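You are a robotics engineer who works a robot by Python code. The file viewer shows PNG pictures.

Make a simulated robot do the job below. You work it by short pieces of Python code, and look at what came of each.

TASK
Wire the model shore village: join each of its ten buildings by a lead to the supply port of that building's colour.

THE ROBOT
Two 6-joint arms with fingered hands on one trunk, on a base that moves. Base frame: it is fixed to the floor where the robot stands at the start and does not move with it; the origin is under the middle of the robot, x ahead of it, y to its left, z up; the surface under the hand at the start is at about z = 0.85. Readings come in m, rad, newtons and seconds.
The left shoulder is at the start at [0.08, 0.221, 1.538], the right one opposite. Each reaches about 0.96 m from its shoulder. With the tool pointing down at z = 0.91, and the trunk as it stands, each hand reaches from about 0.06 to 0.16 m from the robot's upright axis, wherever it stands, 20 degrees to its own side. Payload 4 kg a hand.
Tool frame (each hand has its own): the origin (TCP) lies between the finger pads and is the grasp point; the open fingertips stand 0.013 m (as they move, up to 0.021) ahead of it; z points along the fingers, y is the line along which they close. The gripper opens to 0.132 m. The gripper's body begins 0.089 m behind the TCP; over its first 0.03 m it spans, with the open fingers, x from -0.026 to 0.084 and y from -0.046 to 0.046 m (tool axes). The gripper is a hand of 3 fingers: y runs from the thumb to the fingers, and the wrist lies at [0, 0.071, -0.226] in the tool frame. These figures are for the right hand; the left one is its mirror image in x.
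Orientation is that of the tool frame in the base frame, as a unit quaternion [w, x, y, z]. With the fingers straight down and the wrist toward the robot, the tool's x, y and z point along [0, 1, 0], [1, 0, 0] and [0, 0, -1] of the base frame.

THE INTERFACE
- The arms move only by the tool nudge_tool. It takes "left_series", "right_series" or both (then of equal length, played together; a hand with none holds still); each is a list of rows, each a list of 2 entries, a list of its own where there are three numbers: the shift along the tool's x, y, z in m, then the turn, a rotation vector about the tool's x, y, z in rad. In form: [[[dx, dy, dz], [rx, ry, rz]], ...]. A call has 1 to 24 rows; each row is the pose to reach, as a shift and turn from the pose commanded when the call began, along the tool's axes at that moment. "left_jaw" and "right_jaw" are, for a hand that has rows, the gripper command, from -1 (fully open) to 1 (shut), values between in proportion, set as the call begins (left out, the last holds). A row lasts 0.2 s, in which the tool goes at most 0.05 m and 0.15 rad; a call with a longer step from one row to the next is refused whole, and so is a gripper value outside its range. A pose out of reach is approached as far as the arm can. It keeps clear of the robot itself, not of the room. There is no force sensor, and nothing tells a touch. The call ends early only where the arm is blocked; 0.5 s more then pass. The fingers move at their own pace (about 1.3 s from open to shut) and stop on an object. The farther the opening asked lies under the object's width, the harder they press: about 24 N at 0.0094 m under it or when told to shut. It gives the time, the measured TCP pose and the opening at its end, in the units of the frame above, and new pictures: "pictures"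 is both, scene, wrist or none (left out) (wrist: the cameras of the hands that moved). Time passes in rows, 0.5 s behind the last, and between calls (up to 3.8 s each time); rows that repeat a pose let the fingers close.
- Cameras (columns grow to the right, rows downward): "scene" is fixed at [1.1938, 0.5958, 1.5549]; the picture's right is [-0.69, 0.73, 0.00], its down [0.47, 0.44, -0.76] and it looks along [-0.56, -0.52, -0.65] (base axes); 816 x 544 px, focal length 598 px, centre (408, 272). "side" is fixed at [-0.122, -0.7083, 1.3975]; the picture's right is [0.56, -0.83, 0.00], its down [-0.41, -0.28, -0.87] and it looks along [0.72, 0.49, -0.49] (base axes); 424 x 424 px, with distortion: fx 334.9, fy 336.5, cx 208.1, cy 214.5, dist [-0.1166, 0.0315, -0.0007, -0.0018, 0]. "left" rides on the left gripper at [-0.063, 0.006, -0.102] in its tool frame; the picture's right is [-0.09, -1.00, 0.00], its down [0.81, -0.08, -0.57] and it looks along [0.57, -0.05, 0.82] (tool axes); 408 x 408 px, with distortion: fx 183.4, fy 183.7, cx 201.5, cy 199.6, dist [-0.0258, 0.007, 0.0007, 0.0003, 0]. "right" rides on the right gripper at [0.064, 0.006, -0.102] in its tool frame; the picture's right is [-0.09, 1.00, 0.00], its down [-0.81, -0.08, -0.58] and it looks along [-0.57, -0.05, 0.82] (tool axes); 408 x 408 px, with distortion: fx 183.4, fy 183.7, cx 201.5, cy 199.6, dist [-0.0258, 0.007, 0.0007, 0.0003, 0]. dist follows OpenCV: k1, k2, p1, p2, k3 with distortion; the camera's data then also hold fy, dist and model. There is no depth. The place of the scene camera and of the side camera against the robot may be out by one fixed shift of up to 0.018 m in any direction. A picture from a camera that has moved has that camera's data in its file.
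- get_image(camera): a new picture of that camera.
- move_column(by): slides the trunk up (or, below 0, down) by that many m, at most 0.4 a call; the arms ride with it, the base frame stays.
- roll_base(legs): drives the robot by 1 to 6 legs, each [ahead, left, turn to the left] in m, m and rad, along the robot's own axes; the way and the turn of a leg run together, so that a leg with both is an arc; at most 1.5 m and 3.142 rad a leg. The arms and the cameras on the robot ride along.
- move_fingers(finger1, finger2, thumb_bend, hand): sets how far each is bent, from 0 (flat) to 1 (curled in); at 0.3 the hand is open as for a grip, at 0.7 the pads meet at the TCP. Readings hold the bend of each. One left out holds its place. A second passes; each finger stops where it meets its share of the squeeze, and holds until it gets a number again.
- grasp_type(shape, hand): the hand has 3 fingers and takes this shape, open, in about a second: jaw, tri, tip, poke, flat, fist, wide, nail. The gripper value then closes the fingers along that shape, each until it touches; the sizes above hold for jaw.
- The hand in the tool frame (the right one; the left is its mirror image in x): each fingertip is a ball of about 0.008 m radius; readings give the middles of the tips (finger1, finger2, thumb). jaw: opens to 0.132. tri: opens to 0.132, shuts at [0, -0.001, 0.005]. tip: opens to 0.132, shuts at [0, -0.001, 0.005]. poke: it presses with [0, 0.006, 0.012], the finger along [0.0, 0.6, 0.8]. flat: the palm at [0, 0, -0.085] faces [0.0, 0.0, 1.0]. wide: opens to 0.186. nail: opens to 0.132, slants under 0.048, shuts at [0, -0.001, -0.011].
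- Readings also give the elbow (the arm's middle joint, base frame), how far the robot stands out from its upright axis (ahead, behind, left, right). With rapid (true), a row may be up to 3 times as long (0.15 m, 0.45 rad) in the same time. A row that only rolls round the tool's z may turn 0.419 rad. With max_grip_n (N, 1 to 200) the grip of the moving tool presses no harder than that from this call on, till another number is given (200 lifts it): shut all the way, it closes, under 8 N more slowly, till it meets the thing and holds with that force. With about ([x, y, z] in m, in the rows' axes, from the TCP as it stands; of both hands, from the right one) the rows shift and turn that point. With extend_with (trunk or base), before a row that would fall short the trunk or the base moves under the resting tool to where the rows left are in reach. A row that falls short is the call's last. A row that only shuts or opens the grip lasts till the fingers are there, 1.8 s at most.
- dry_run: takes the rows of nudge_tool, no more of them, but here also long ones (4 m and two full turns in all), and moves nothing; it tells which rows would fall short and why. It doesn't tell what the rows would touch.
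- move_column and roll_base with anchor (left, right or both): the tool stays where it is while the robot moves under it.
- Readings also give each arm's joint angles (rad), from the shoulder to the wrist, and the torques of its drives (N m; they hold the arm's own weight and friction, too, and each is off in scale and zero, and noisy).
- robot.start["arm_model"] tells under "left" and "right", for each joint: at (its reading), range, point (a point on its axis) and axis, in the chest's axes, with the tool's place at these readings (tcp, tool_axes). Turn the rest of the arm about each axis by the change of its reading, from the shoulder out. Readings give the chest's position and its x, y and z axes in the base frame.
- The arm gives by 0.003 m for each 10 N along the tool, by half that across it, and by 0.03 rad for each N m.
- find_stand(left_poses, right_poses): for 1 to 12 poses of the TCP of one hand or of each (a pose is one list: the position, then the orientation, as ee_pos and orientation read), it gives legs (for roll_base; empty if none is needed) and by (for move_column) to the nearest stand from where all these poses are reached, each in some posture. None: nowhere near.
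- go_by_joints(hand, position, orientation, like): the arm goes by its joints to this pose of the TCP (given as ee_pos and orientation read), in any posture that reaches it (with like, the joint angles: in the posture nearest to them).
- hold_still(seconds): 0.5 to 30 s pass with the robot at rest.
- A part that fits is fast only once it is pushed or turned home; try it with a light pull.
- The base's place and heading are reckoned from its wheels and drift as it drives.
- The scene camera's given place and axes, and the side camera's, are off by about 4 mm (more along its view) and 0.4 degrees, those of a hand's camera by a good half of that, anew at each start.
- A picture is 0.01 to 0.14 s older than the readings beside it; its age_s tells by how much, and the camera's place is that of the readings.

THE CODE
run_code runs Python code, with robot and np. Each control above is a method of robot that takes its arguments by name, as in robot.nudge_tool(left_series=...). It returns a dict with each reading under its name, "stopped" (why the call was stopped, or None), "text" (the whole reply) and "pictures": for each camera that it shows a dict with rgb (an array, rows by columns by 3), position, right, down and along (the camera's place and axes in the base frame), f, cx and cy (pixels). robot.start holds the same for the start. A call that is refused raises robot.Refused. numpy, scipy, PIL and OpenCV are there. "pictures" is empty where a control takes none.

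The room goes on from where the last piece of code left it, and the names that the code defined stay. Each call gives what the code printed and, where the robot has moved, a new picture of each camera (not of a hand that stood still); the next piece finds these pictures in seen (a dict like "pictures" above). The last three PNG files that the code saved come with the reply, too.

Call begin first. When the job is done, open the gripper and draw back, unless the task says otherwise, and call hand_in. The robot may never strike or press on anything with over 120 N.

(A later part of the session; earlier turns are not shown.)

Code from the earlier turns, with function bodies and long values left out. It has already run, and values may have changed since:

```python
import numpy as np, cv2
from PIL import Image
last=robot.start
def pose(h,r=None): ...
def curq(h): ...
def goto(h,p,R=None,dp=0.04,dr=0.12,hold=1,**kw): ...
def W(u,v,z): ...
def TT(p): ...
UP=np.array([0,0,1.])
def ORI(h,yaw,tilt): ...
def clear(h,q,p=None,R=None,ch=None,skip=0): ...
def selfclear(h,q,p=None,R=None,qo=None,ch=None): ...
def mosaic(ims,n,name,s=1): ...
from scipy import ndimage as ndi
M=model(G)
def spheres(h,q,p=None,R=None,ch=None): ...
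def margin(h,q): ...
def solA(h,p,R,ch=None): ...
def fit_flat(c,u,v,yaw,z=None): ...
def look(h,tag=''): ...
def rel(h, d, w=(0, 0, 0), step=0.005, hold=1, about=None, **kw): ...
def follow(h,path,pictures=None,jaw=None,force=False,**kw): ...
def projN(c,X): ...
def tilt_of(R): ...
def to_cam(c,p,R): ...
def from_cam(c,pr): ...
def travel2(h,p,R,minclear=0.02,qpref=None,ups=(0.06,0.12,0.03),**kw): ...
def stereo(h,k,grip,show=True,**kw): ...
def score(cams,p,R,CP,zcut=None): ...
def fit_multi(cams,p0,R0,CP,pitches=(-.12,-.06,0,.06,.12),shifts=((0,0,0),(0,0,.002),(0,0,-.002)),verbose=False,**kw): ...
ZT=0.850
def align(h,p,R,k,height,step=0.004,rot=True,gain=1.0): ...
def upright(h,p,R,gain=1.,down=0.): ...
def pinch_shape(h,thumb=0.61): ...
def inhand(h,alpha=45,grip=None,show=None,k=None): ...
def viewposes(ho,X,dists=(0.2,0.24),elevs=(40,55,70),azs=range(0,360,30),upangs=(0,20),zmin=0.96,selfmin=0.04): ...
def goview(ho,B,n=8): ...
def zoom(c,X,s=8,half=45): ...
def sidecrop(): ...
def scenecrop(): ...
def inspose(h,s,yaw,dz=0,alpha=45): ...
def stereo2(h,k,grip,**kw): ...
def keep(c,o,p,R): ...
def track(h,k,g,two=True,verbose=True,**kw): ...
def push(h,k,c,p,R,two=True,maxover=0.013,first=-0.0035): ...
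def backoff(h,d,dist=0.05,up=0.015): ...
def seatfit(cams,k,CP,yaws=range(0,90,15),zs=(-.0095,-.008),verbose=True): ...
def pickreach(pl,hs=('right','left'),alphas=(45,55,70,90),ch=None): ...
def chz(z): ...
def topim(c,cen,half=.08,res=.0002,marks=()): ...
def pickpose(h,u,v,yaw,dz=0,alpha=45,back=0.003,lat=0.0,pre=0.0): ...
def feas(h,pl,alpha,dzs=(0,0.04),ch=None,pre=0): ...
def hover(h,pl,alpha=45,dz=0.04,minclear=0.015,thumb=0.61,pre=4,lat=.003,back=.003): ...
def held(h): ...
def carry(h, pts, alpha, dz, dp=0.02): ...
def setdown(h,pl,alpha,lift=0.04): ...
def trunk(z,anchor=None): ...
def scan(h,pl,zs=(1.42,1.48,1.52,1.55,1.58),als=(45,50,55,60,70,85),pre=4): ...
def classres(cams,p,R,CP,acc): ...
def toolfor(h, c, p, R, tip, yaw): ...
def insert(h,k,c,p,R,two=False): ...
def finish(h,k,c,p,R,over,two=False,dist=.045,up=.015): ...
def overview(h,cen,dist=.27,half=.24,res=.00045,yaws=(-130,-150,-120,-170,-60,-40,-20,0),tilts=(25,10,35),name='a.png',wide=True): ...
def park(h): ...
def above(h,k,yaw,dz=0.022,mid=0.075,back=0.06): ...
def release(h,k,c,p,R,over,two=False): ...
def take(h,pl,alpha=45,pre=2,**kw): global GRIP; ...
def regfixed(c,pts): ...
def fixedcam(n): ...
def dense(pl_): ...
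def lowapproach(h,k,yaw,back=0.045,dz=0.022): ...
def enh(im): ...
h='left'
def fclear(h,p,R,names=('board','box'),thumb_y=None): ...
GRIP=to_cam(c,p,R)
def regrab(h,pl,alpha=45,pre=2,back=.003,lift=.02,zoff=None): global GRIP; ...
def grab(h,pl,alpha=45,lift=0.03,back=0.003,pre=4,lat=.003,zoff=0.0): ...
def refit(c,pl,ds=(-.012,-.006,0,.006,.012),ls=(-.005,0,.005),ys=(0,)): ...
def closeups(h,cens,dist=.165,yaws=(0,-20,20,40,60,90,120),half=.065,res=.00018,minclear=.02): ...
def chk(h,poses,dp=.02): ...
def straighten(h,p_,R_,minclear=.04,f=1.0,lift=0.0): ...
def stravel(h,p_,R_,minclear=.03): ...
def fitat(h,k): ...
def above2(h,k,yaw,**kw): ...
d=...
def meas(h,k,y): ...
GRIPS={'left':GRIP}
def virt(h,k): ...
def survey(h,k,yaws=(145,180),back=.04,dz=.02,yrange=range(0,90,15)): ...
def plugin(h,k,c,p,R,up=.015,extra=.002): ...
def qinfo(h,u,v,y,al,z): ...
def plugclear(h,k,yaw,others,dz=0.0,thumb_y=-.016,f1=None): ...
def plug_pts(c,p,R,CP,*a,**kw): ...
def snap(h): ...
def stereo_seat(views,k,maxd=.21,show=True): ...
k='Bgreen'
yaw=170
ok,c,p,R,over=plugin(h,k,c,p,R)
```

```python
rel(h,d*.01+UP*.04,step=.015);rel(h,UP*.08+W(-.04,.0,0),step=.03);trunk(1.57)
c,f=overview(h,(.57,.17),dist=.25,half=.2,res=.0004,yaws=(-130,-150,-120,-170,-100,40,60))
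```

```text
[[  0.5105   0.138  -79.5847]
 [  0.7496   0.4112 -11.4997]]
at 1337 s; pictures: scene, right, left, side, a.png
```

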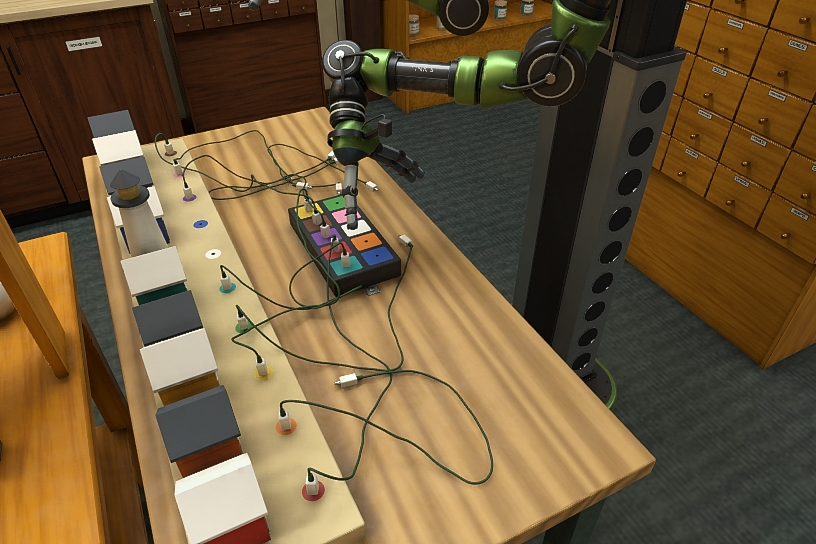

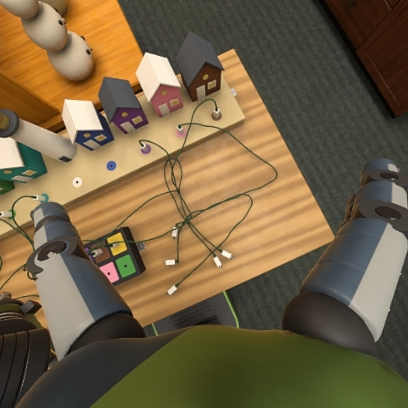

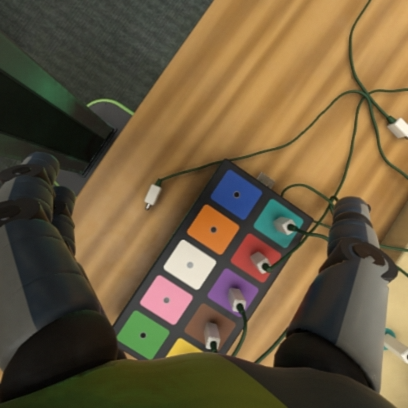

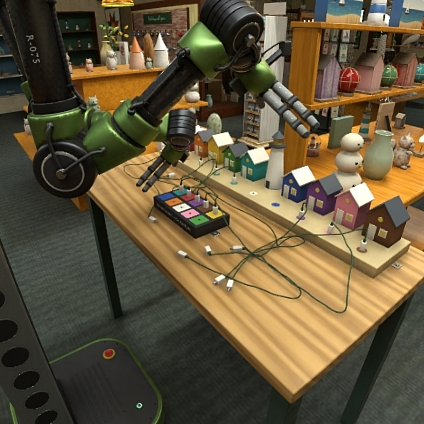

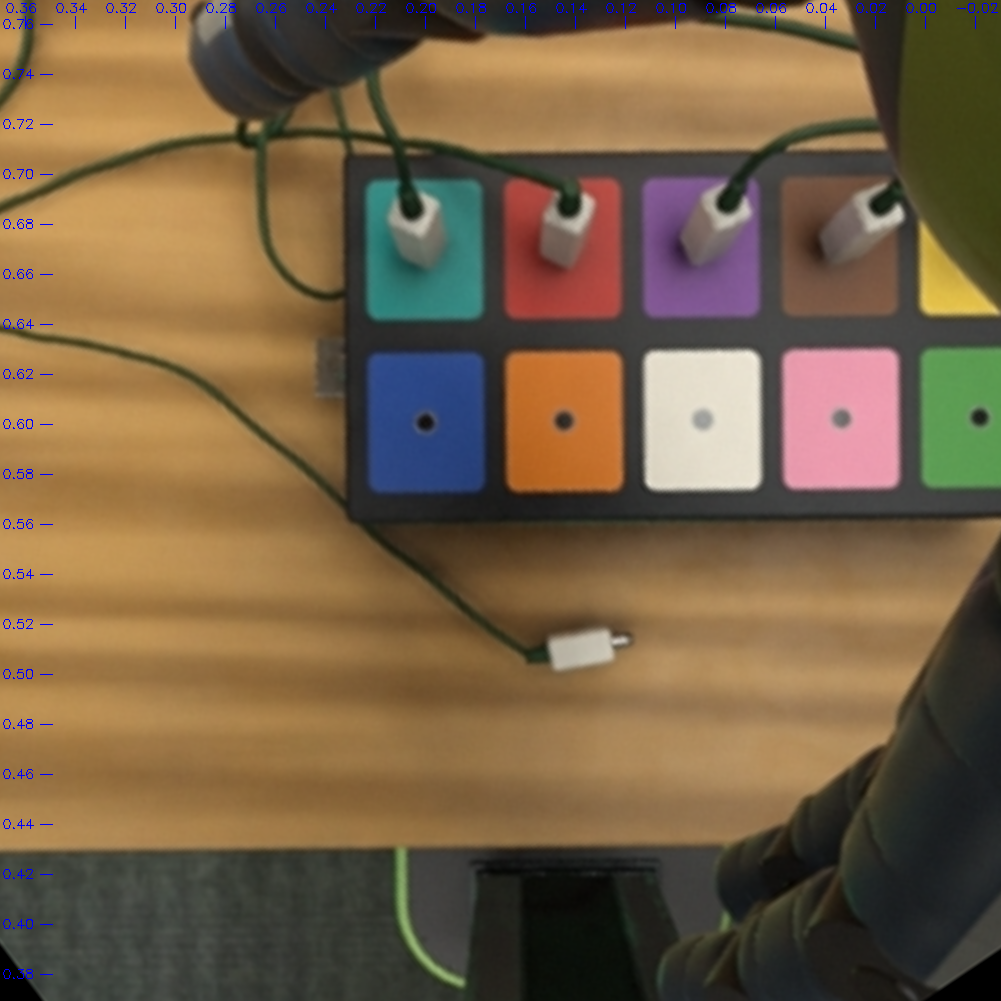

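```python
pl=(.5105,.138,-79.6);rel(h,UP*.03,step=.03);pinch_shape(h,.61)
for hh in ('left','right'):
    print(hh);scan(hh,pl,zs=(1.45,1.5,1.55,1.585),als=(45,50,55,70),pre=2)
for al in (45,50,60,70): print(al,fclear('left',*pickpose('left',*pl,alpha=al,lat=.003,pre=2)),clear('left',solA('left',*pickpose('left',*pl,alpha=al,lat=.003,pre=2,dz=.0)),*pickpose('left',*pl,alpha=al,lat=.003,pre=2,dz=.0),skip=3))
```

```text
left
1.45 [-0.05, -0.03, -0.03, -0.03]
1.5 [0.01, 0.03, 0.05, 0.06]
1.55 [0.09, 0.11, 0.13, 0.16]
1.585 [0.15, 0.17, 0.19, 0.24]
right
1.45 [0.15, 0.17, 0.19, 0.27]
1.5 [0.22, 0.24, 0.27, 0.36]
1.55 [-9.0, 0.33, 0.36, 0.46]
1.585 [-9.0, -9.0, 0.13, 0.53]
45 {'board': (0.2446, 2), 'box': (-0.0004, 2)} (0.0, 'box', 3)
50 {'board': (0.2444, 2), 'box': (-0.0006, 2)} (-0.0002, 'box', 3)
60 {'board': (0.2437, 2), 'box': (-0.0013, 2)} (-0.0009, 'box', 3)
70 {'board': (0.243, 2), 'box': (-0.0019, 2)} (-0.0015, 'box', 3)
at 1343 s; pictures: scene, left, side
```

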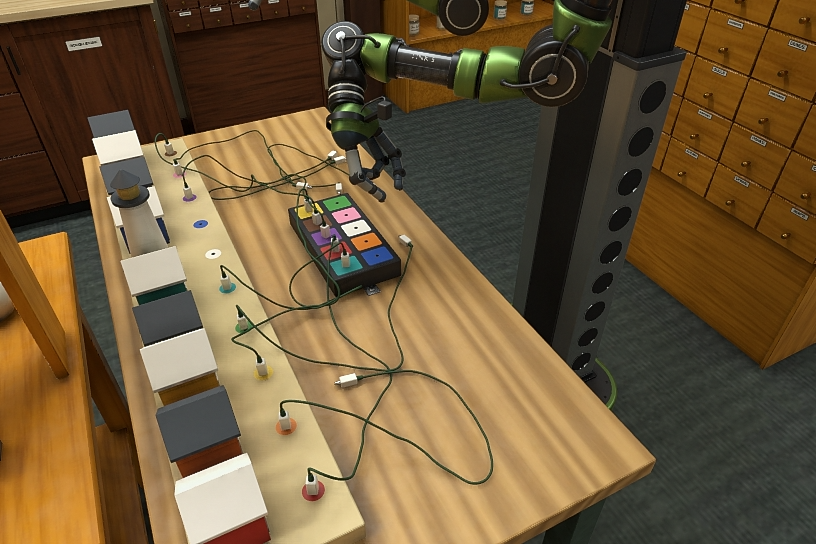

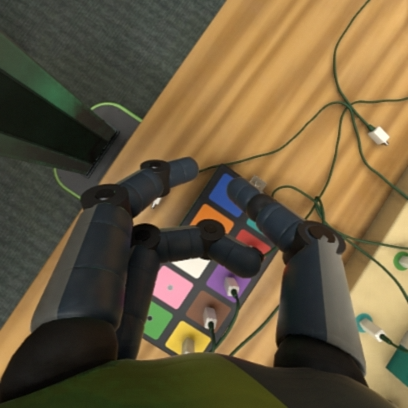

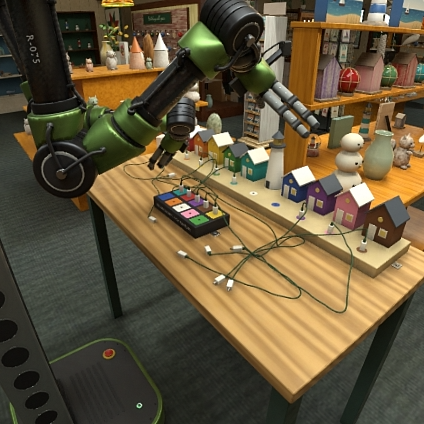

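```python
rel('left',W(.05,.12,.03),step=.03);park('left')
h='right';pinch_shape(h,.61)
for al in (45,50): print(al,fclear(h,*pickpose(h,*pl,alpha=al,lat=.003,pre=2)))
trunk(1.5)
p_,R_=pickpose(h,*pl,dz=.12,alpha=46);q=solA(h,p_,R_);print(q,margin(h,q),selfclear(h,q),clear(h,q,p_,R_))
travel2(h,p_,R_,minclear=.05,qpref=q)
```

```text
45 {'board': (0.2502, 8), 'box': (0.0068, 8)}
50 {'board': (0.2495, 8), 'box': (0.007, 8)}
[-1.1411  0.2727  0.      1.3197 -1.1886 -1.912  -2.1963] 0.09508738448342746 0.014 (0.0862, 'box', 2)
at 1379 s; pictures: scene, right, left, side
```

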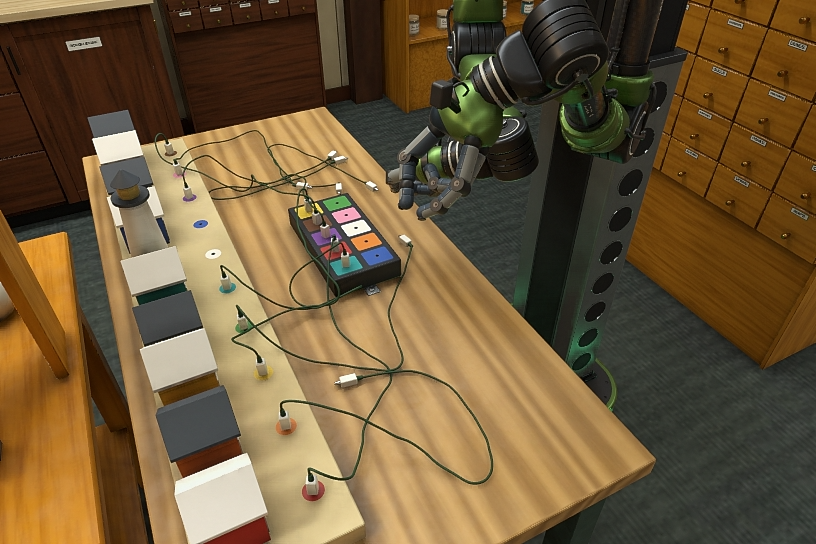

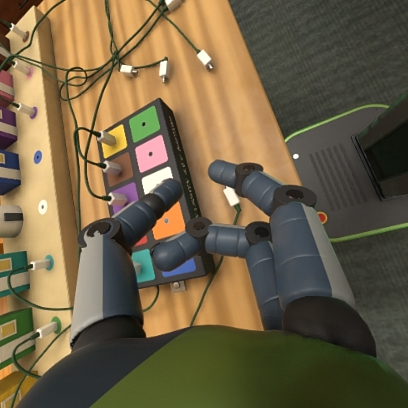

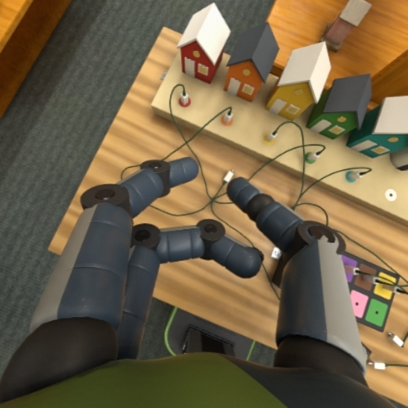

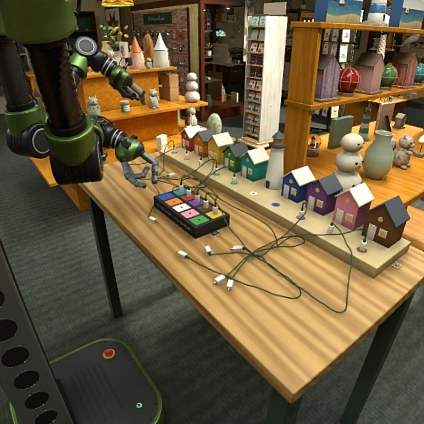

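```python
p_,R_=pickpose(h,*pl,dz=.05,alpha=46,lat=.004,pre=2);goto(h,p_,R_,dp=.02);c=look(h);pl,n,e=refit(c,pl,ys=(-8,0,8));print(pl,n,e,selfclear(h,curq(h)))
take(h,pl,alpha=46,minclear=.003,thumb=.62,lat=.0025);GRIPS[h]=GRIP
```

```text
[  0.5106   0.1391 -79.8432] 30 0.17305611916985716 0.041
hover fit [  0.51     0.1389 -79.8036] 30 0.09
near fit [  0.5107   0.1394 -79.9373] 37 0.13
last move [ 2.   0.3 -4.6] cam-tcp [ 0.6 -0.2 -1. ]
grip [0.0107, 0.013, 0.0055] [0.0005, -0.0079, 0.0053] 0.0092
inhand [ 0.0002 -0.0011 -0.0024 -0.0352 -0.0137  0.1228] score 0.80 [87] tilt [ 16.0054 -55.0084]
at 1390 s; pictures: scene, right, side, c.png
```

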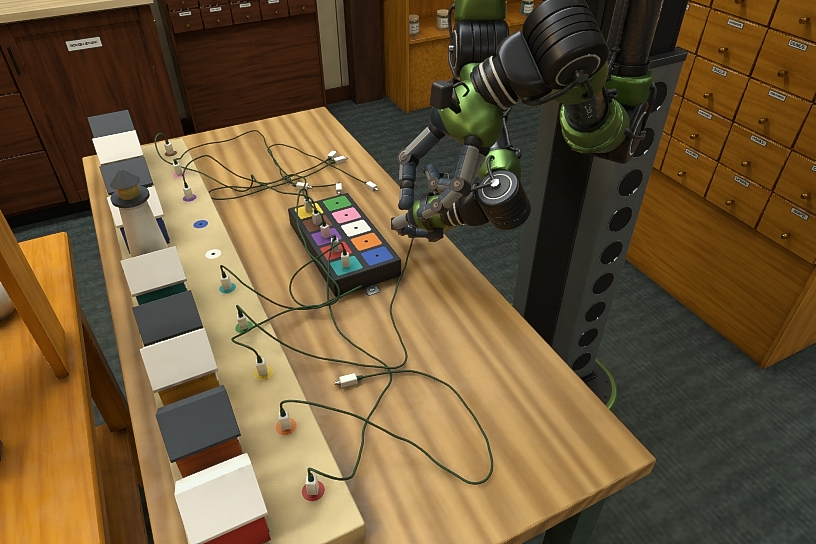

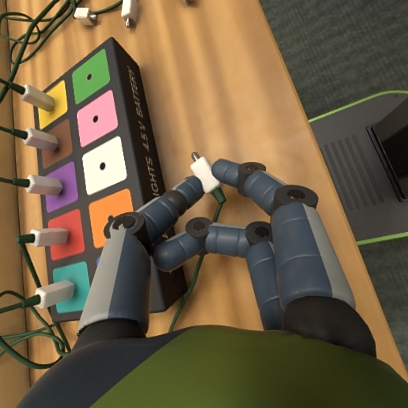

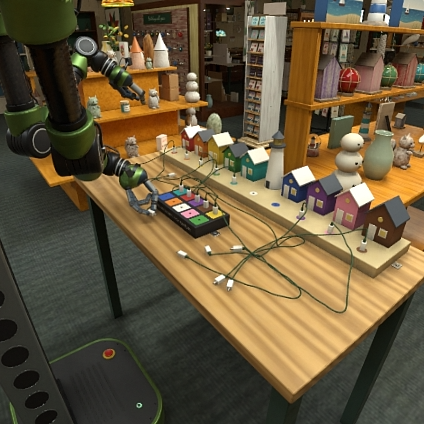

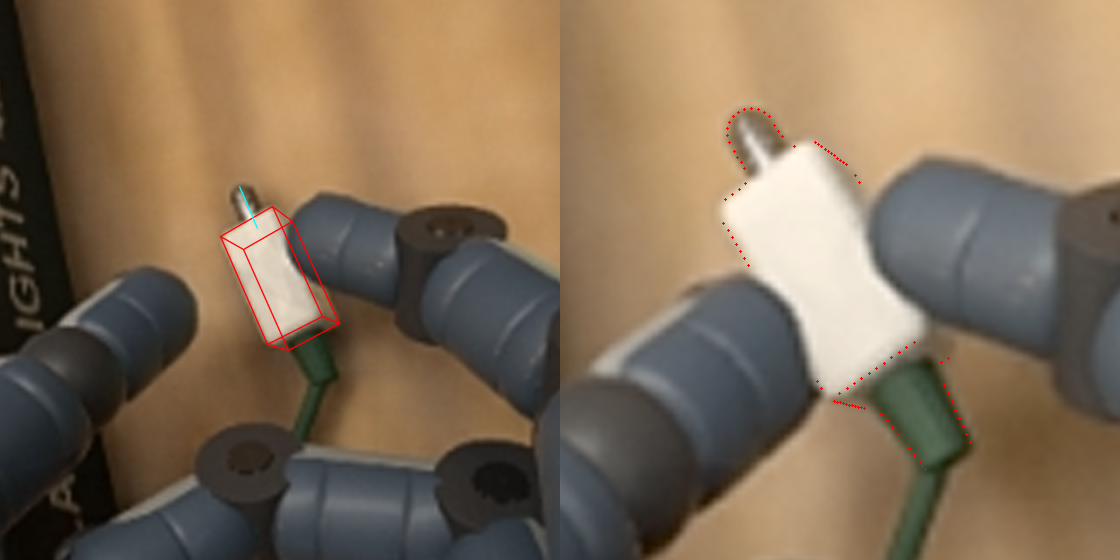

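```python
p_=W(.68,.66,1.20);R_=ORI('left',35,45);q=solA('left',p_,R_);print(q,margin('left',q));travel2('left',p_,R_,qpref=q)
rel(h,UP*.07,step=.02);trunk(1.56);print(curq(h),TT(pose(h)[0]))
p_,R_=inspose(h,W(.64,.15,ZT),205,dz=.29);q=solA(h,p_,R_);print(q,margin(h,q),selfclear(h,q))
stravel(h,p_,R_);print(held(h))
```

```text
[ 0.8141  0.2893  0.      2.0441  0.8396 -1.6622  1.4454] 0.34492356916491285
[-1.159  0.264  0.     1.276 -1.178 -1.885 -2.149] [0.5113 0.1497 1.0173]
[-0.7618  0.0698  0.      2.0929 -0.7066 -1.8838 -0.8453] 0.12332788674665718 0.195
Traceback (most recent call last):
  File "code177", line 4, in <module>
    stravel(h,p_,R_);print(held(h))
    ~~~~~~~^^^^^^^^^
  File "code143", line 6, in stravel
    raise RuntimeError(str(i))
RuntimeError: {'margin': 0.035, 'jump': 0.104, 'err': 0.0, 'q': array([-0.7618,  0.0698,  0.    ,  2.0929, -0.7066, -1.8838, -0.8453]), 'clear': (0.1287, 'box', 2), 'self': 0.015}
at 1396 s; pictures: scene, right, left, side
```

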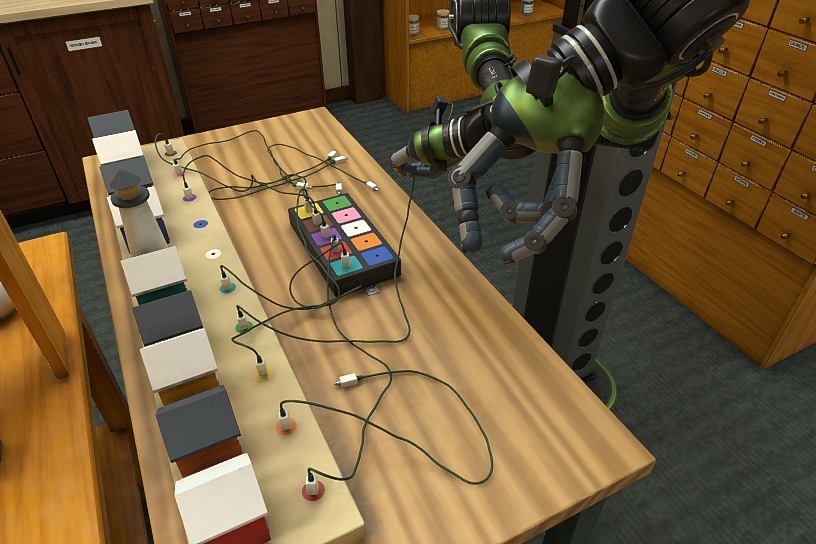

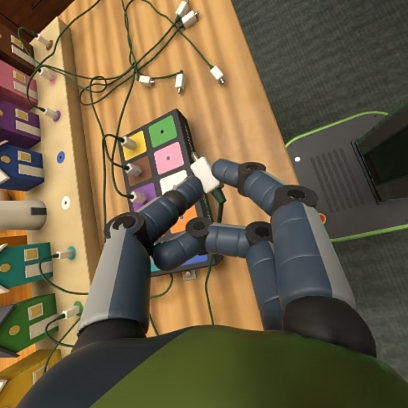

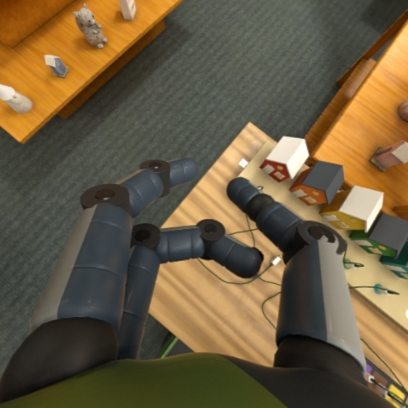

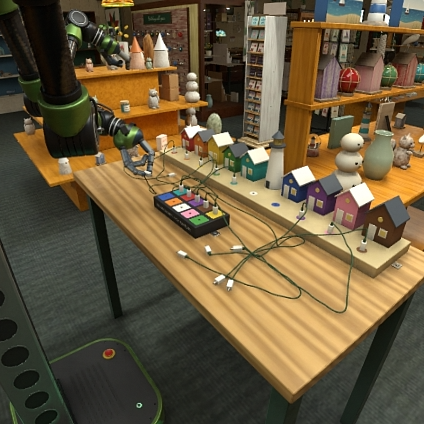

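```python
path,i=chk(h,[pickpose(h,.60,.14,-35,dz=.24,alpha=46)]);print(i)
assert i['margin']>.05 and i['self']>.012
follow(h,path+[path[-1]],force=True)
for tgt in [(.68,.13,200,.27),(.70,.11,205,.24),(.70,.10,215,.22)]:
    p_,R_=inspose(h,W(tgt[0],tgt[1],ZT),tgt[2],dz=tgt[3])
    try: stravel(h,p_,R_);break
    except RuntimeError as e: print(e)
print(held(h),curq(h))
```

```text
{'margin': 0.202, 'jump': 0.09, 'err': 0.0, 'q': array([-1.0514, -0.0045,  0.    ,  1.8486, -1.0478, -1.2208, -2.7698]), 'clear': (0.1297, 'box', 2), 'self': 0.008}
Traceback (most recent call last):
  File "code178", line 2, in <module>
    assert i['margin']>.05 and i['self']>.012
           ^^^^^^^^^^^^^^^^^^^^^^^^^^^^^^^^^^
AssertionError
at 1396 s; pictures: none, as the robot has not moved
```

```python
path,i=chk(h,[pickpose(h,.55,.09,-50,dz=.17,alpha=46),pickpose(h,.62,.09,-20,dz=.24,alpha=46)]);print(i,selfclear(h,curq(h)))
assert i['margin']>.05 and i['self']>.012
follow(h,path+[path[-1]],force=True)
for tgt in [(.68,.13,200,.27),(.70,.11,205,.24),(.70,.10,215,.22)]:
    p_,R_=inspose(h,W(tgt[0],tgt[1],ZT),tgt[2],dz=tgt[3])
    try: stravel(h,p_,R_);break
    except RuntimeError as e: print(e)
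print(held(h),curq(h))
```

```text
{'margin': -0.074, 'jump': 0.15, 'err': 0.0, 'q': array([-0.8602, -0.2126,  0.    ,  2.0545, -0.7675, -0.8722, -3.076 ]), 'clear': (0.1227, 'box', 2), 'self': 0.016} 0.004
Traceback (most recent call last):
  File "code179", line 2, in <module>
    assert i['margin']>.05 and i['self']>.012
           ^^^^^^^^^^^^^^^^^^^^^^^^^^^^^^^^^^
AssertionError
at 1396 s; pictures: none, as the robot has not moved
```

```python
A=spheres(h,curq(h));B=spheres('left',curq('left'));D=np.linalg.norm(A[:,None,:3]-B[None,:,:3],axis=2)-A[:,None,3]-B[None,:,3]
i,j=np.unravel_index(D.argmin(),D.shape);print(i,j,len(A),TT(A[i,:3]),A[i,3],TT(B[j,:3]),B[j,3])
for way in [(.55,.06,-60,.17),(.58,.07,-50,.20),(.60,.07,-45,.22),(.62,.08,-45,.24),(.64,.08,-50,.24)]:
    path,i=chk(h,[pickpose(h,*way[:3],dz=way[3],alpha=46)]);print(way,i['margin'],i['self'],selfclear(h,i['q']),i['q'])
```

```text
13 14 20 [0.4161 0.3182 1.1579] 0.068 [0.3196 0.4245 1.2072] 0.08
(0.55, 0.06, -60, 0.17) 0.192 0.021 0.096 [-1.0501 -0.0382  0.      1.6811 -1.198  -1.5259 -2.4006]
(0.58, 0.07, -50, 0.2) 0.204 0.018 0.111 [-1.0087 -0.0651  0.      1.7965 -1.1518 -1.3614 -2.5654]
(0.6, 0.07, -45, 0.22) 0.204 0.017 0.129 [-0.9609 -0.0779  0.      1.8679 -1.0974 -1.2668 -2.6789]
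(0.62, 0.08, -45, 0.24) 0.196 0.016 0.13 [-0.9315 -0.0187  0.      1.8638 -1.0708 -1.2674 -2.744 ]
(0.64, 0.08, -50, 0.24) 0.187 0.016 0.132 [-0.8936  0.0583  0.      1.7764 -1.0931 -1.3046 -2.7113]
at 1396 s; pictures: none, as the robot has not moved
```

```python
path,i=chk(h,[pickpose(h,.62,.08,-45,dz=.24,alpha=46)]);follow(h,path+[path[-1]],force=True)
for tgt in [(.68,.11,200,.27),(.70,.10,205,.24),(.70,.08,215,.22)]:
    p_,R_=inspose(h,W(tgt[0],tgt[1],ZT),tgt[2],dz=tgt[3])
    try: stravel(h,p_,R_);break
    except RuntimeError as e: print(e)
print(held(h),curq(h),TT(pose(h)[0]))
```

```text
True [-0.648  0.065  0.     2.035 -0.684 -1.82  -0.822] [0.6806 0.1081 1.1416]
at 1403 s; pictures: scene, right, side
```

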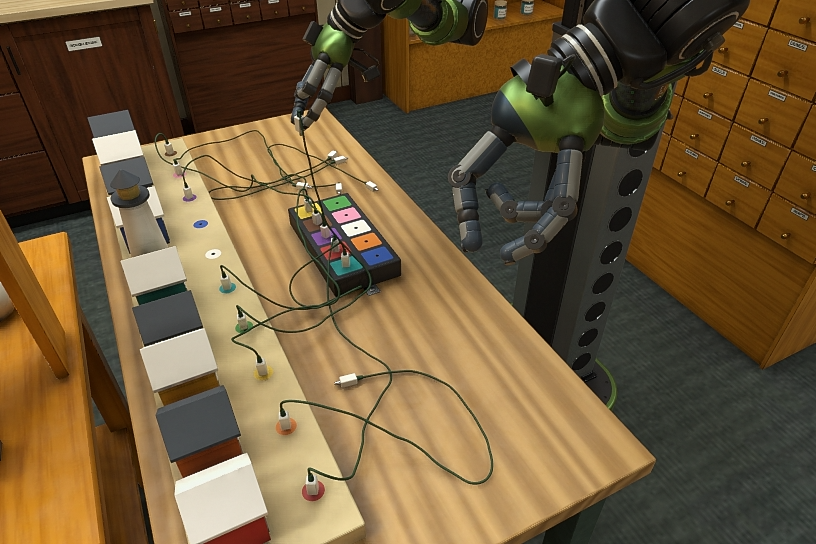

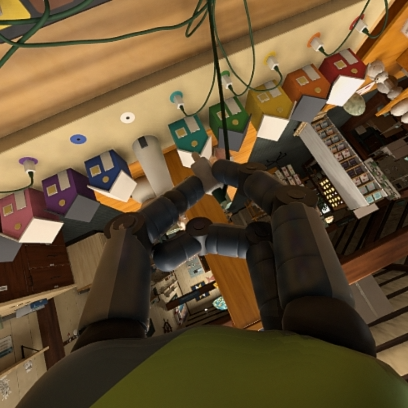

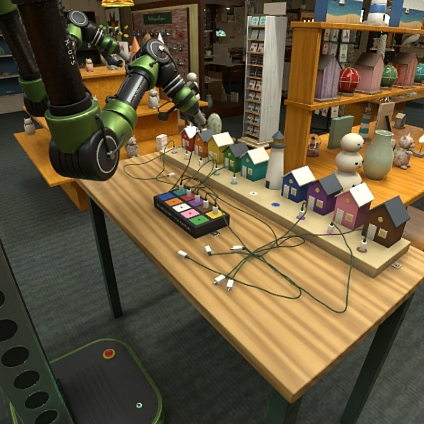

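```python
path,i=chk(h,[inspose(h,W(.75,.05,ZT),200,dz=.33),inspose(h,W(.76,-.10,ZT),200,dz=.32)]);print(i)
assert i['margin']>.03
follow(h,path+[path[-1]],force=True);print(held(h),last[h+'_joint torques'])
```

```text
{'margin': 0.184, 'jump': 0.049, 'err': 0.0, 'q': array([-0.043 ,  0.1477,  0.    ,  2.093 , -0.4265, -1.6708, -1.3234]), 'clear': (0.1552, 'light', 2), 'self': 0.255}
True [1.52, 13.04, 3.09, 5.26, -0.6, 0.97, 0.11]
at 1406 s; pictures: scene, right, side
```

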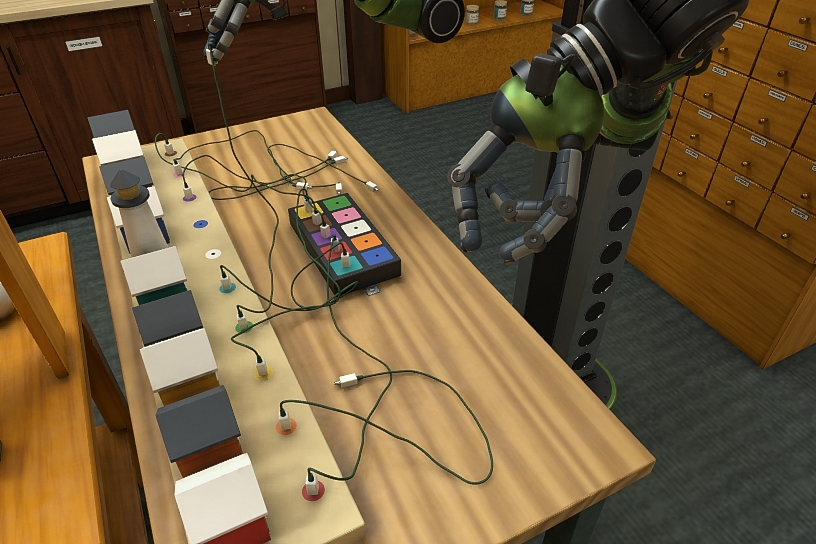

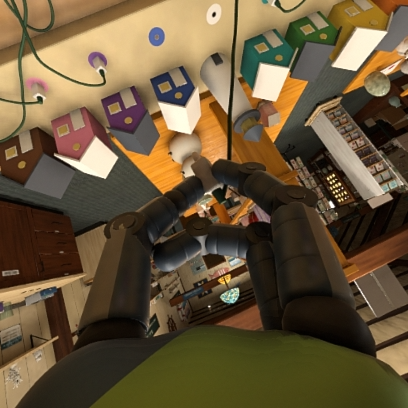

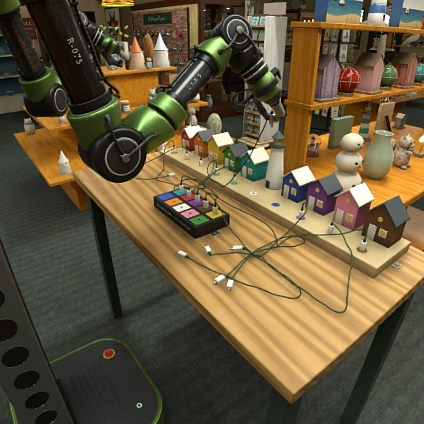

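```python
k='Pgreen';yaw=200
path,i=chk(h,[inspose(h,W(.72,-.09,ZT),yaw,dz=.18),inspose(h,W(.61,-.05,ZT),yaw,dz=.14),inspose(h,M[k]+W(-.005,-.008,0),yaw,dz=.06),inspose(h,M[k]+W(-.002,0,0),yaw,dz=.02)],dp=.018);print(i)
assert i['margin']>.03
follow(h,path+[path[-1]]*2,force=True);print(held(h))
c,p,R,inf=fitat(h,k)
```

```text
{'margin': 0.377, 'jump': 0.06, 'err': 0.0, 'q': array([-0.5122, -0.3278,  0.    ,  1.7903, -0.6699, -1.2371, -0.532 ]), 'clear': (0.0259, 'box', 2), 'self': 0.3}
True
inhand [-0.0002 -0.0002  0.0004  0.0049  0.0032 -0.0156] score 0.86 [85] tilt [-0.0736 -3.555 ]
tip [ 3.0196  5.3971 10.6693] from pick fit [ 3.5041  4.9537 10.487 ] [ 0.0907 -4.4486]
at 1412 s; pictures: scene, right, side, a.png
```

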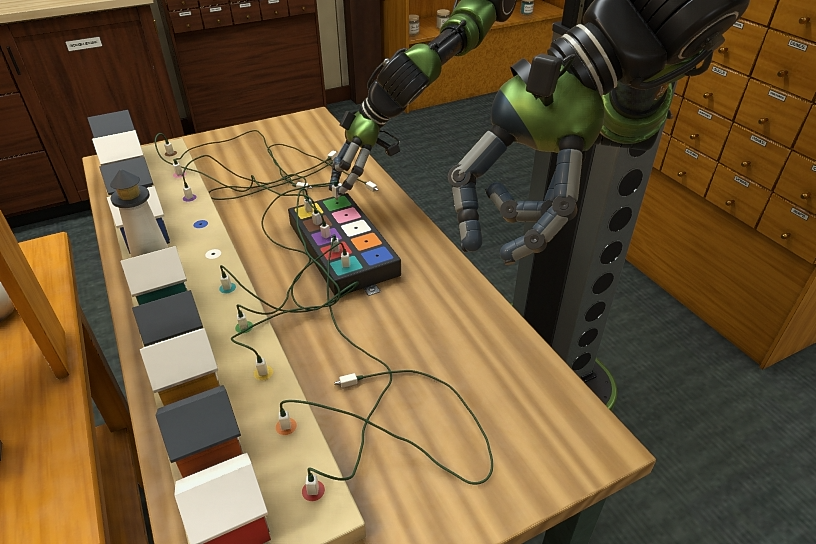

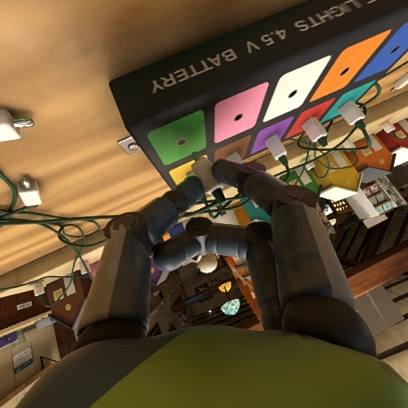

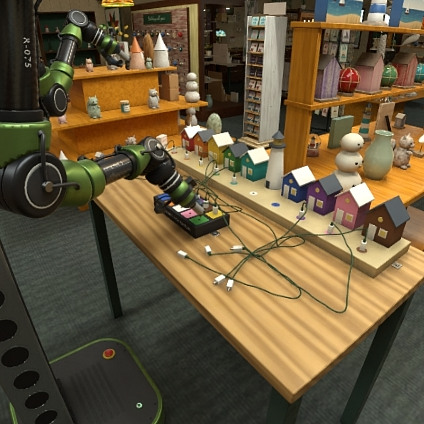

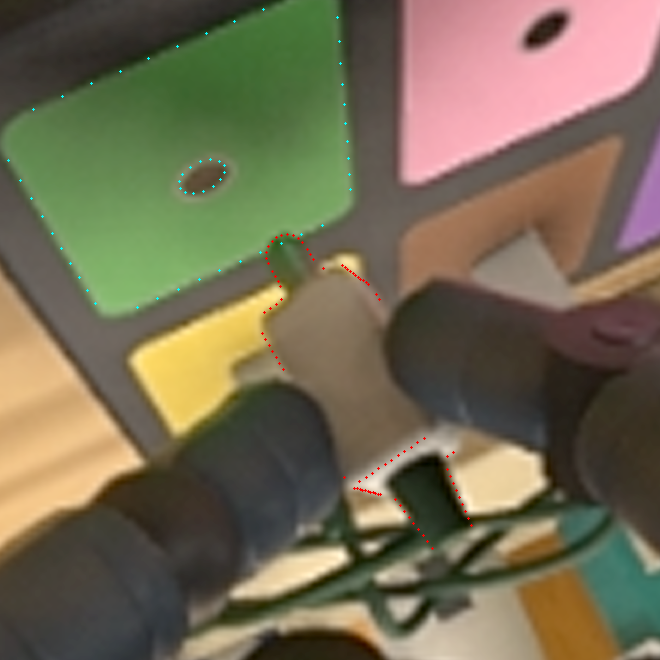

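```python
ok,c,p,R,over=plugin(h,k,c,p,R,up=.012)
```

```text
tip [ 0.5  -0.07  6.59] tilt [ 0.1 -0. ] dx [-0.1 -0.1  0.   1.1 -0.1  0. ] rms 0.26 tq [ 3.89  5.59 -0.7   0.62]
tip [ 0.37 -0.45  1.31] tilt [0.9 0. ] dx [ 0.1  0.   0.  -1.2  0.7  0.2] rms 0.20 tq [ 4.32  5.18 -0.66  0.73]
tip [ 1.68  0.43 -2.02] tilt [5.6 0.9] dx [-0.4 -0.   0.   1.2  4.6  0.9] rms 0.18 tq [ 3.06  4.88 -0.56  0.35]
tip [ 1.57  0.49 -3.84] tilt [ 2.8 -0.1] dx [-0.4 -0.3  0.1  0.2 -2.9 -0. ] rms 0.28 tq [ 3.42  3.82 -0.41  0.34]
tip [ 1.58  0.48 -4.84] tilt [-0.1 -2.3] dx [-0.7 -0.5  0.  -0.2 -3.6  1.1] rms 0.25 tq [ 2.7   2.83 -0.24  0.24]
tip [ 2.2   0.68 -5.44] tilt [ 2.  -2.5] dx [-0.8 -0.7 -0.1 -0.   1.8  1. ] rms 0.27 tq [ 1.2   1.65 -0.21  0.03]
tip [ 1.85  0.57 -9.58] tilt [ 1.3 -1.6] dx [-0.1 -0.3  0.   0.1 -0.3 -1.1] rms 0.20 tq [ 2.11  2.09 -0.36  0.08]
seated 5.9
tip [ 1.79  0.55 -9.56] tilt [ 1.4 -1.4] dx [-0.3  0.   0.   0.3  0.1 -0. ] rms 0.17 tq [ 1.18  0.54 -0.05 -0.09]
Pgreen tip [-0.11  0.26 -9.27] tilt [-0.6 -0.6] score 0.87 [-9.3, -9.2, -9.4, -9.2]
[ 0.5956 -0.0048  0.9114] f1 [0.5903 0.02   0.9091] [0.0119 0.0217 0.0061] [ 0.94  3.51  5.98 -0.72  0.43  0.11]
Pgreen tip [ 0.09  0.38 -8.96] tilt [1.4 1.1] score 0.85 [-9.0, -9.0, -9.0, -9.1]
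at 1422 s; pictures: scene, right, side, a.png, b.png
```

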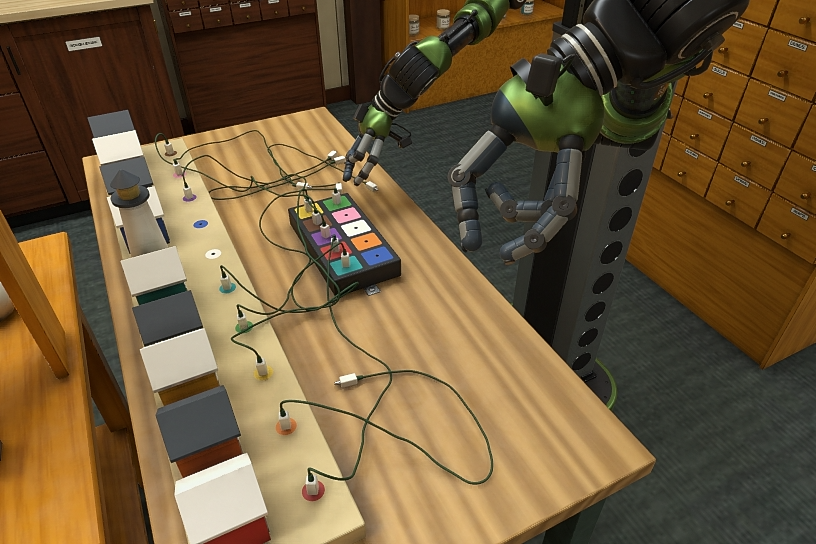

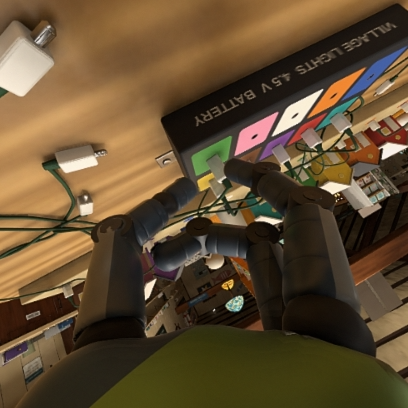

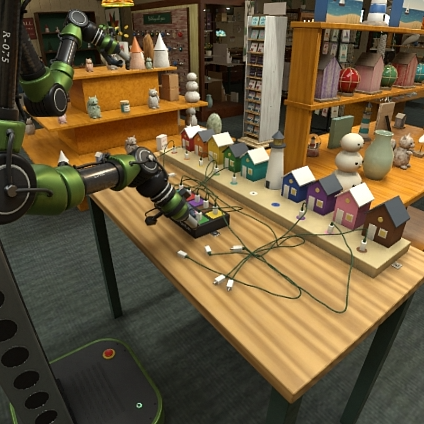

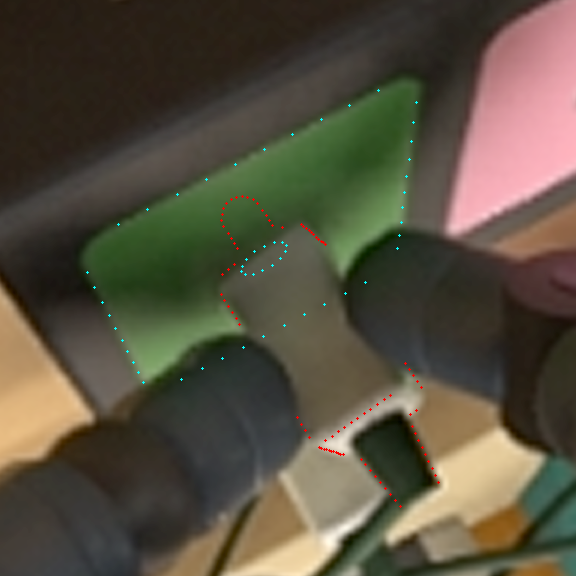

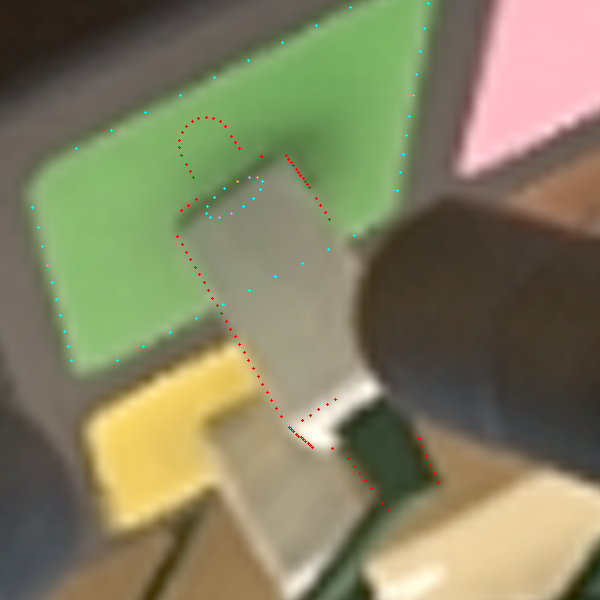

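```python
rel(h,UP*.05+W(.0,-.02,0),step=.015);rel(h,W(.04,-.12,.06),step=.03)
c,f=overview(h,(.66,-.20),dist=.30,half=.24,res=.00045,name='b.png')
CU,ims=closeups(h,[(.635,-.18),(.75,-.19)],dist=.185,yaws=(0,-20,20,40,60,90,120,140,160),half=.06,res=.00017,minclear=.02)
mosaic(ims,2,'a.png')
```

```text
[[   0.5154   -0.2407 -141.6349]
 [   0.5082   -0.2115 -174.6663]
 [   0.5561   -0.0951   69.8067]
 [   0.4886   -0.0711  106.5402]]
at 1432 s; pictures: scene, right, side, b.png, a.png
```

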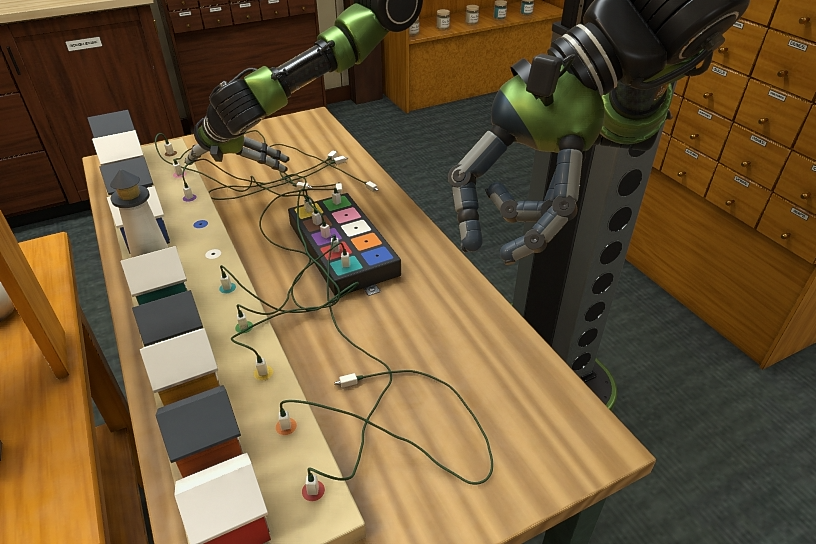

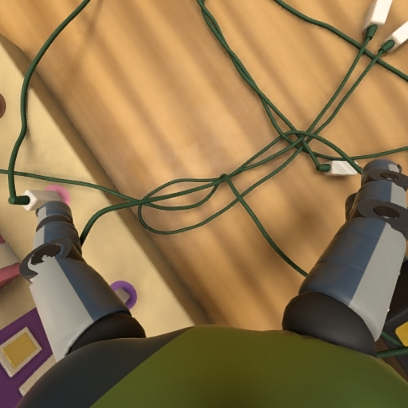

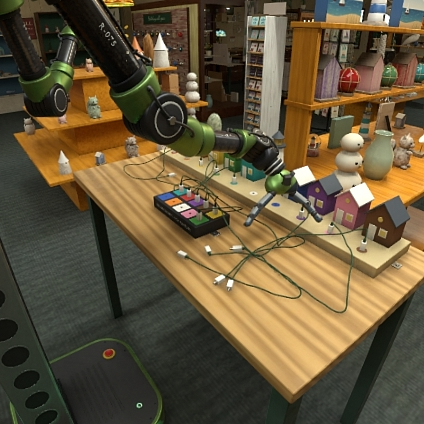

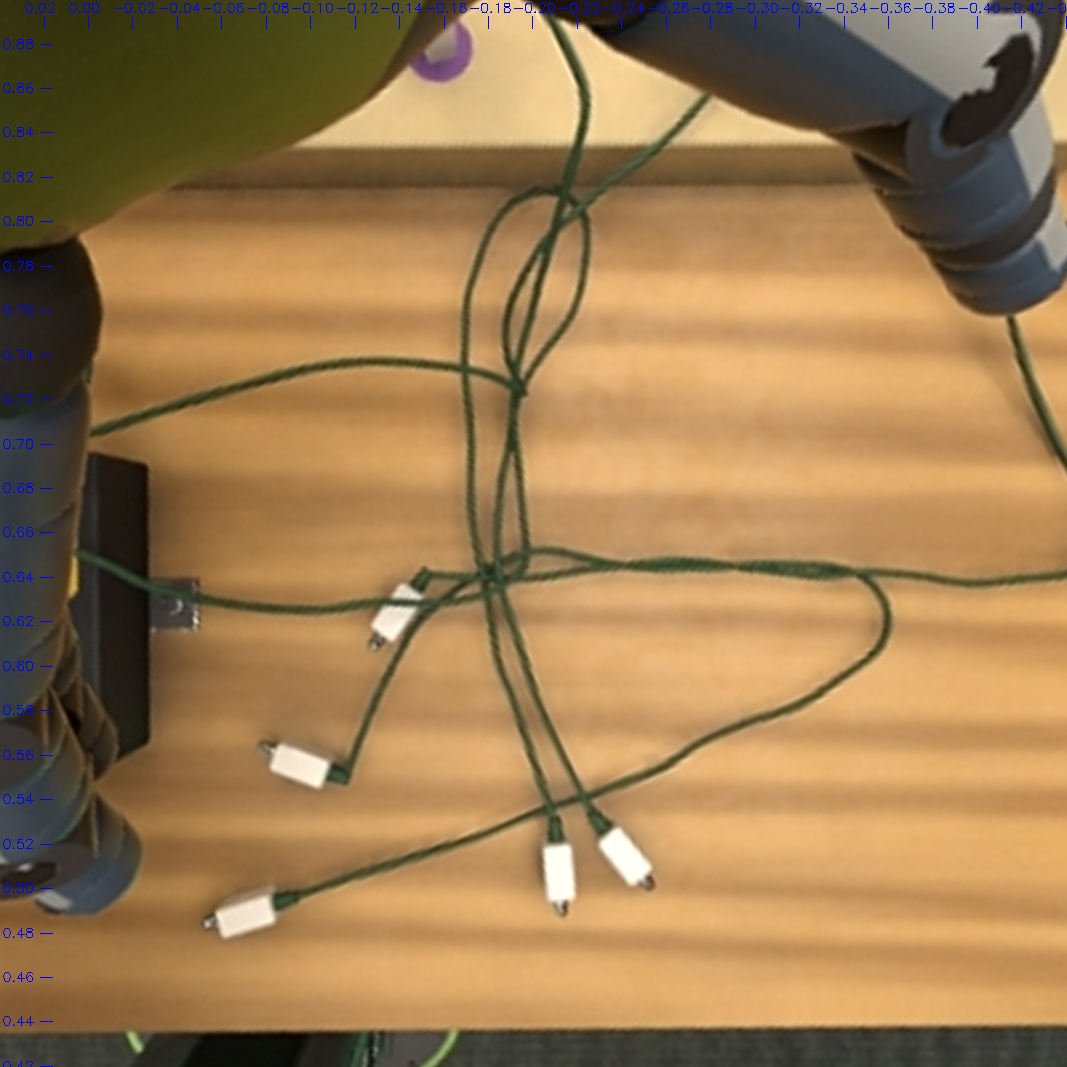

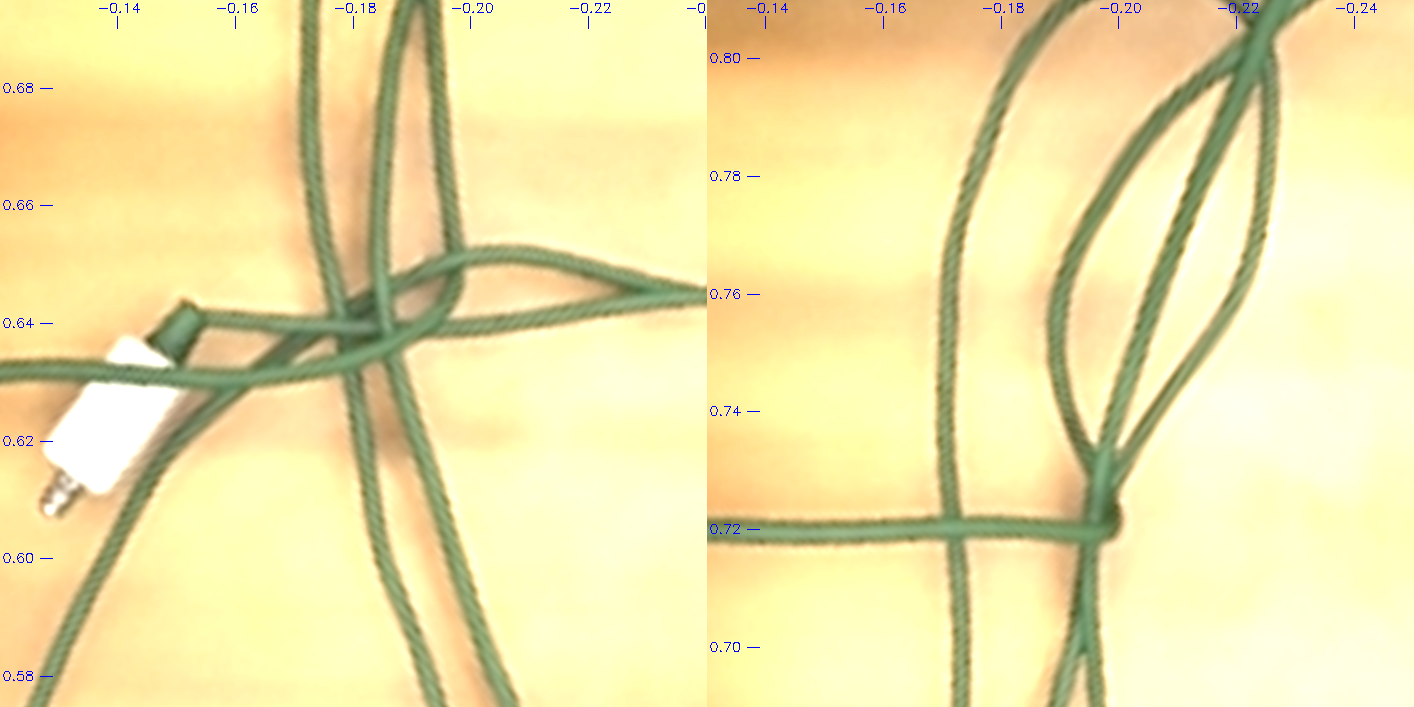

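```python
def ridge_u(c,v,z,u0,u1):
    us=np.arange(u0,u1,.0002);uv=projN(c,np.array([W(u,v,z) for u in us]));g=ndi.map_coordinates(c['rgb'][...,0].astype(float),[uv[:,1],uv[:,0]],order=1)
    return us[ndi.gaussian_filter1d(g,3).argmin()]
for v in (-.10,-.118):
    for z in (.855,.865,.875,.885):
        print(v,z,[round(float(ridge_u(cc,v,z,.615,.66)),4) for cc in (c,CU[0][1],CU[1][1])])
print([TT(cc['position']) for cc in (c,CU[0][1],CU[1][1])])
print(fit_flat(CU[0][1],.6245,-.14,142))
for y in (-38,0,30): print(y,*[qinfo('right',*uv,y,a,1.55) for uv in((.6245,-.14),(.51,-.12)) for a in (45,55,70,85)])
for uv in ((.50,-.12),(.50,-.02),(.50,.06),(.50,.14)):
    print(uv)
    for hh,ys in (('right',(-180,-165,-150,-135,0,20,40,60)),('left',(60,80,95,110,125))):
        print(' ',hh,*['%d:%.2f'%(y,max(feas(hh,(*uv,y),46,ch=chz(z),pre=2) for z in (1.42,1.5,1.57))) for y in ys])
```

```text
-0.1 0.855 [0.6254, 0.63, 0.6378]
-0.1 0.865 [0.6262, 0.6294, 0.6378]
-0.1 0.875 [0.6272, 0.6294, 0.6434]
-0.1 0.885 [0.6282, 0.6294, 0.6366]
-0.118 0.855 [0.627, 0.6316, 0.628]
-0.118 0.865 [0.6274, 0.6306, 0.615]
-0.118 0.875 [0.6278, 0.63, 0.6396]
-0.118 0.885 [0.6286, 0.629, 0.6498]
[array([ 0.6542, -0.1861,  1.1583]), array([ 0.6235, -0.1774,  1.0412]), array([ 0.7405, -0.1906,  1.0417])]
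(array([  0.6248,  -0.1397, 144.0917]), 34, 0.1680969496194627)
-38  0.55(-1.93)  0.15(-2.85)  0.39( 2.58)  0.36( 2.45)  0.65(-1.89)  0.62(-2.20)  0.04( 2.96)  0.34( 2.51)
0  0.13( 0.51)  0.17( 0.88)  0.28( 1.34)  0.80( 1.64) -0.44( 0.36) -0.28( 0.71) -0.05( 1.23)  0.14( 1.60)
30  0.48( 0.38)  0.52( 0.61)  0.51( 0.93)  0.45( 1.20) -0.26( 0.26) -0.23( 0.49) -0.04( 0.84)  0.19( 1.17)
(0.5, -0.12)
  right -180:-0.36 -165:-0.26 -150:0.01 -135:0.09 0:-0.67 20:-0.59 40:-0.14 60:-0.11
  left 60:-9.00 80:-9.00 95:-9.00 110:-9.00 125:-9.00
(0.5, -0.02)
  right -180:-0.44 -165:-0.36 -150:-0.27 -135:-0.17 0:0.17 20:0.09 40:-0.09 60:0.14
  left 60:0.41 80:0.10 95:-0.02 110:-9.00 125:-9.00
(0.5, 0.06)
  right -180:-0.70 -165:-0.61 -150:-0.50 -135:-0.20 0:0.42 20:0.62 40:0.49 60:0.32
  left 60:0.51 80:0.21 95:0.09 110:-0.19 125:-0.30
(0.5, 0.14)
  right -180:-0.64 -165:-0.57 -150:-0.48 -135:-0.38 0:0.68 20:0.29 40:0.75 60:0.59
  left 60:0.56 80:0.35 95:0.10 110:-0.03 125:-0.13
at 1432 s; pictures: none, as the robot has not moved
```

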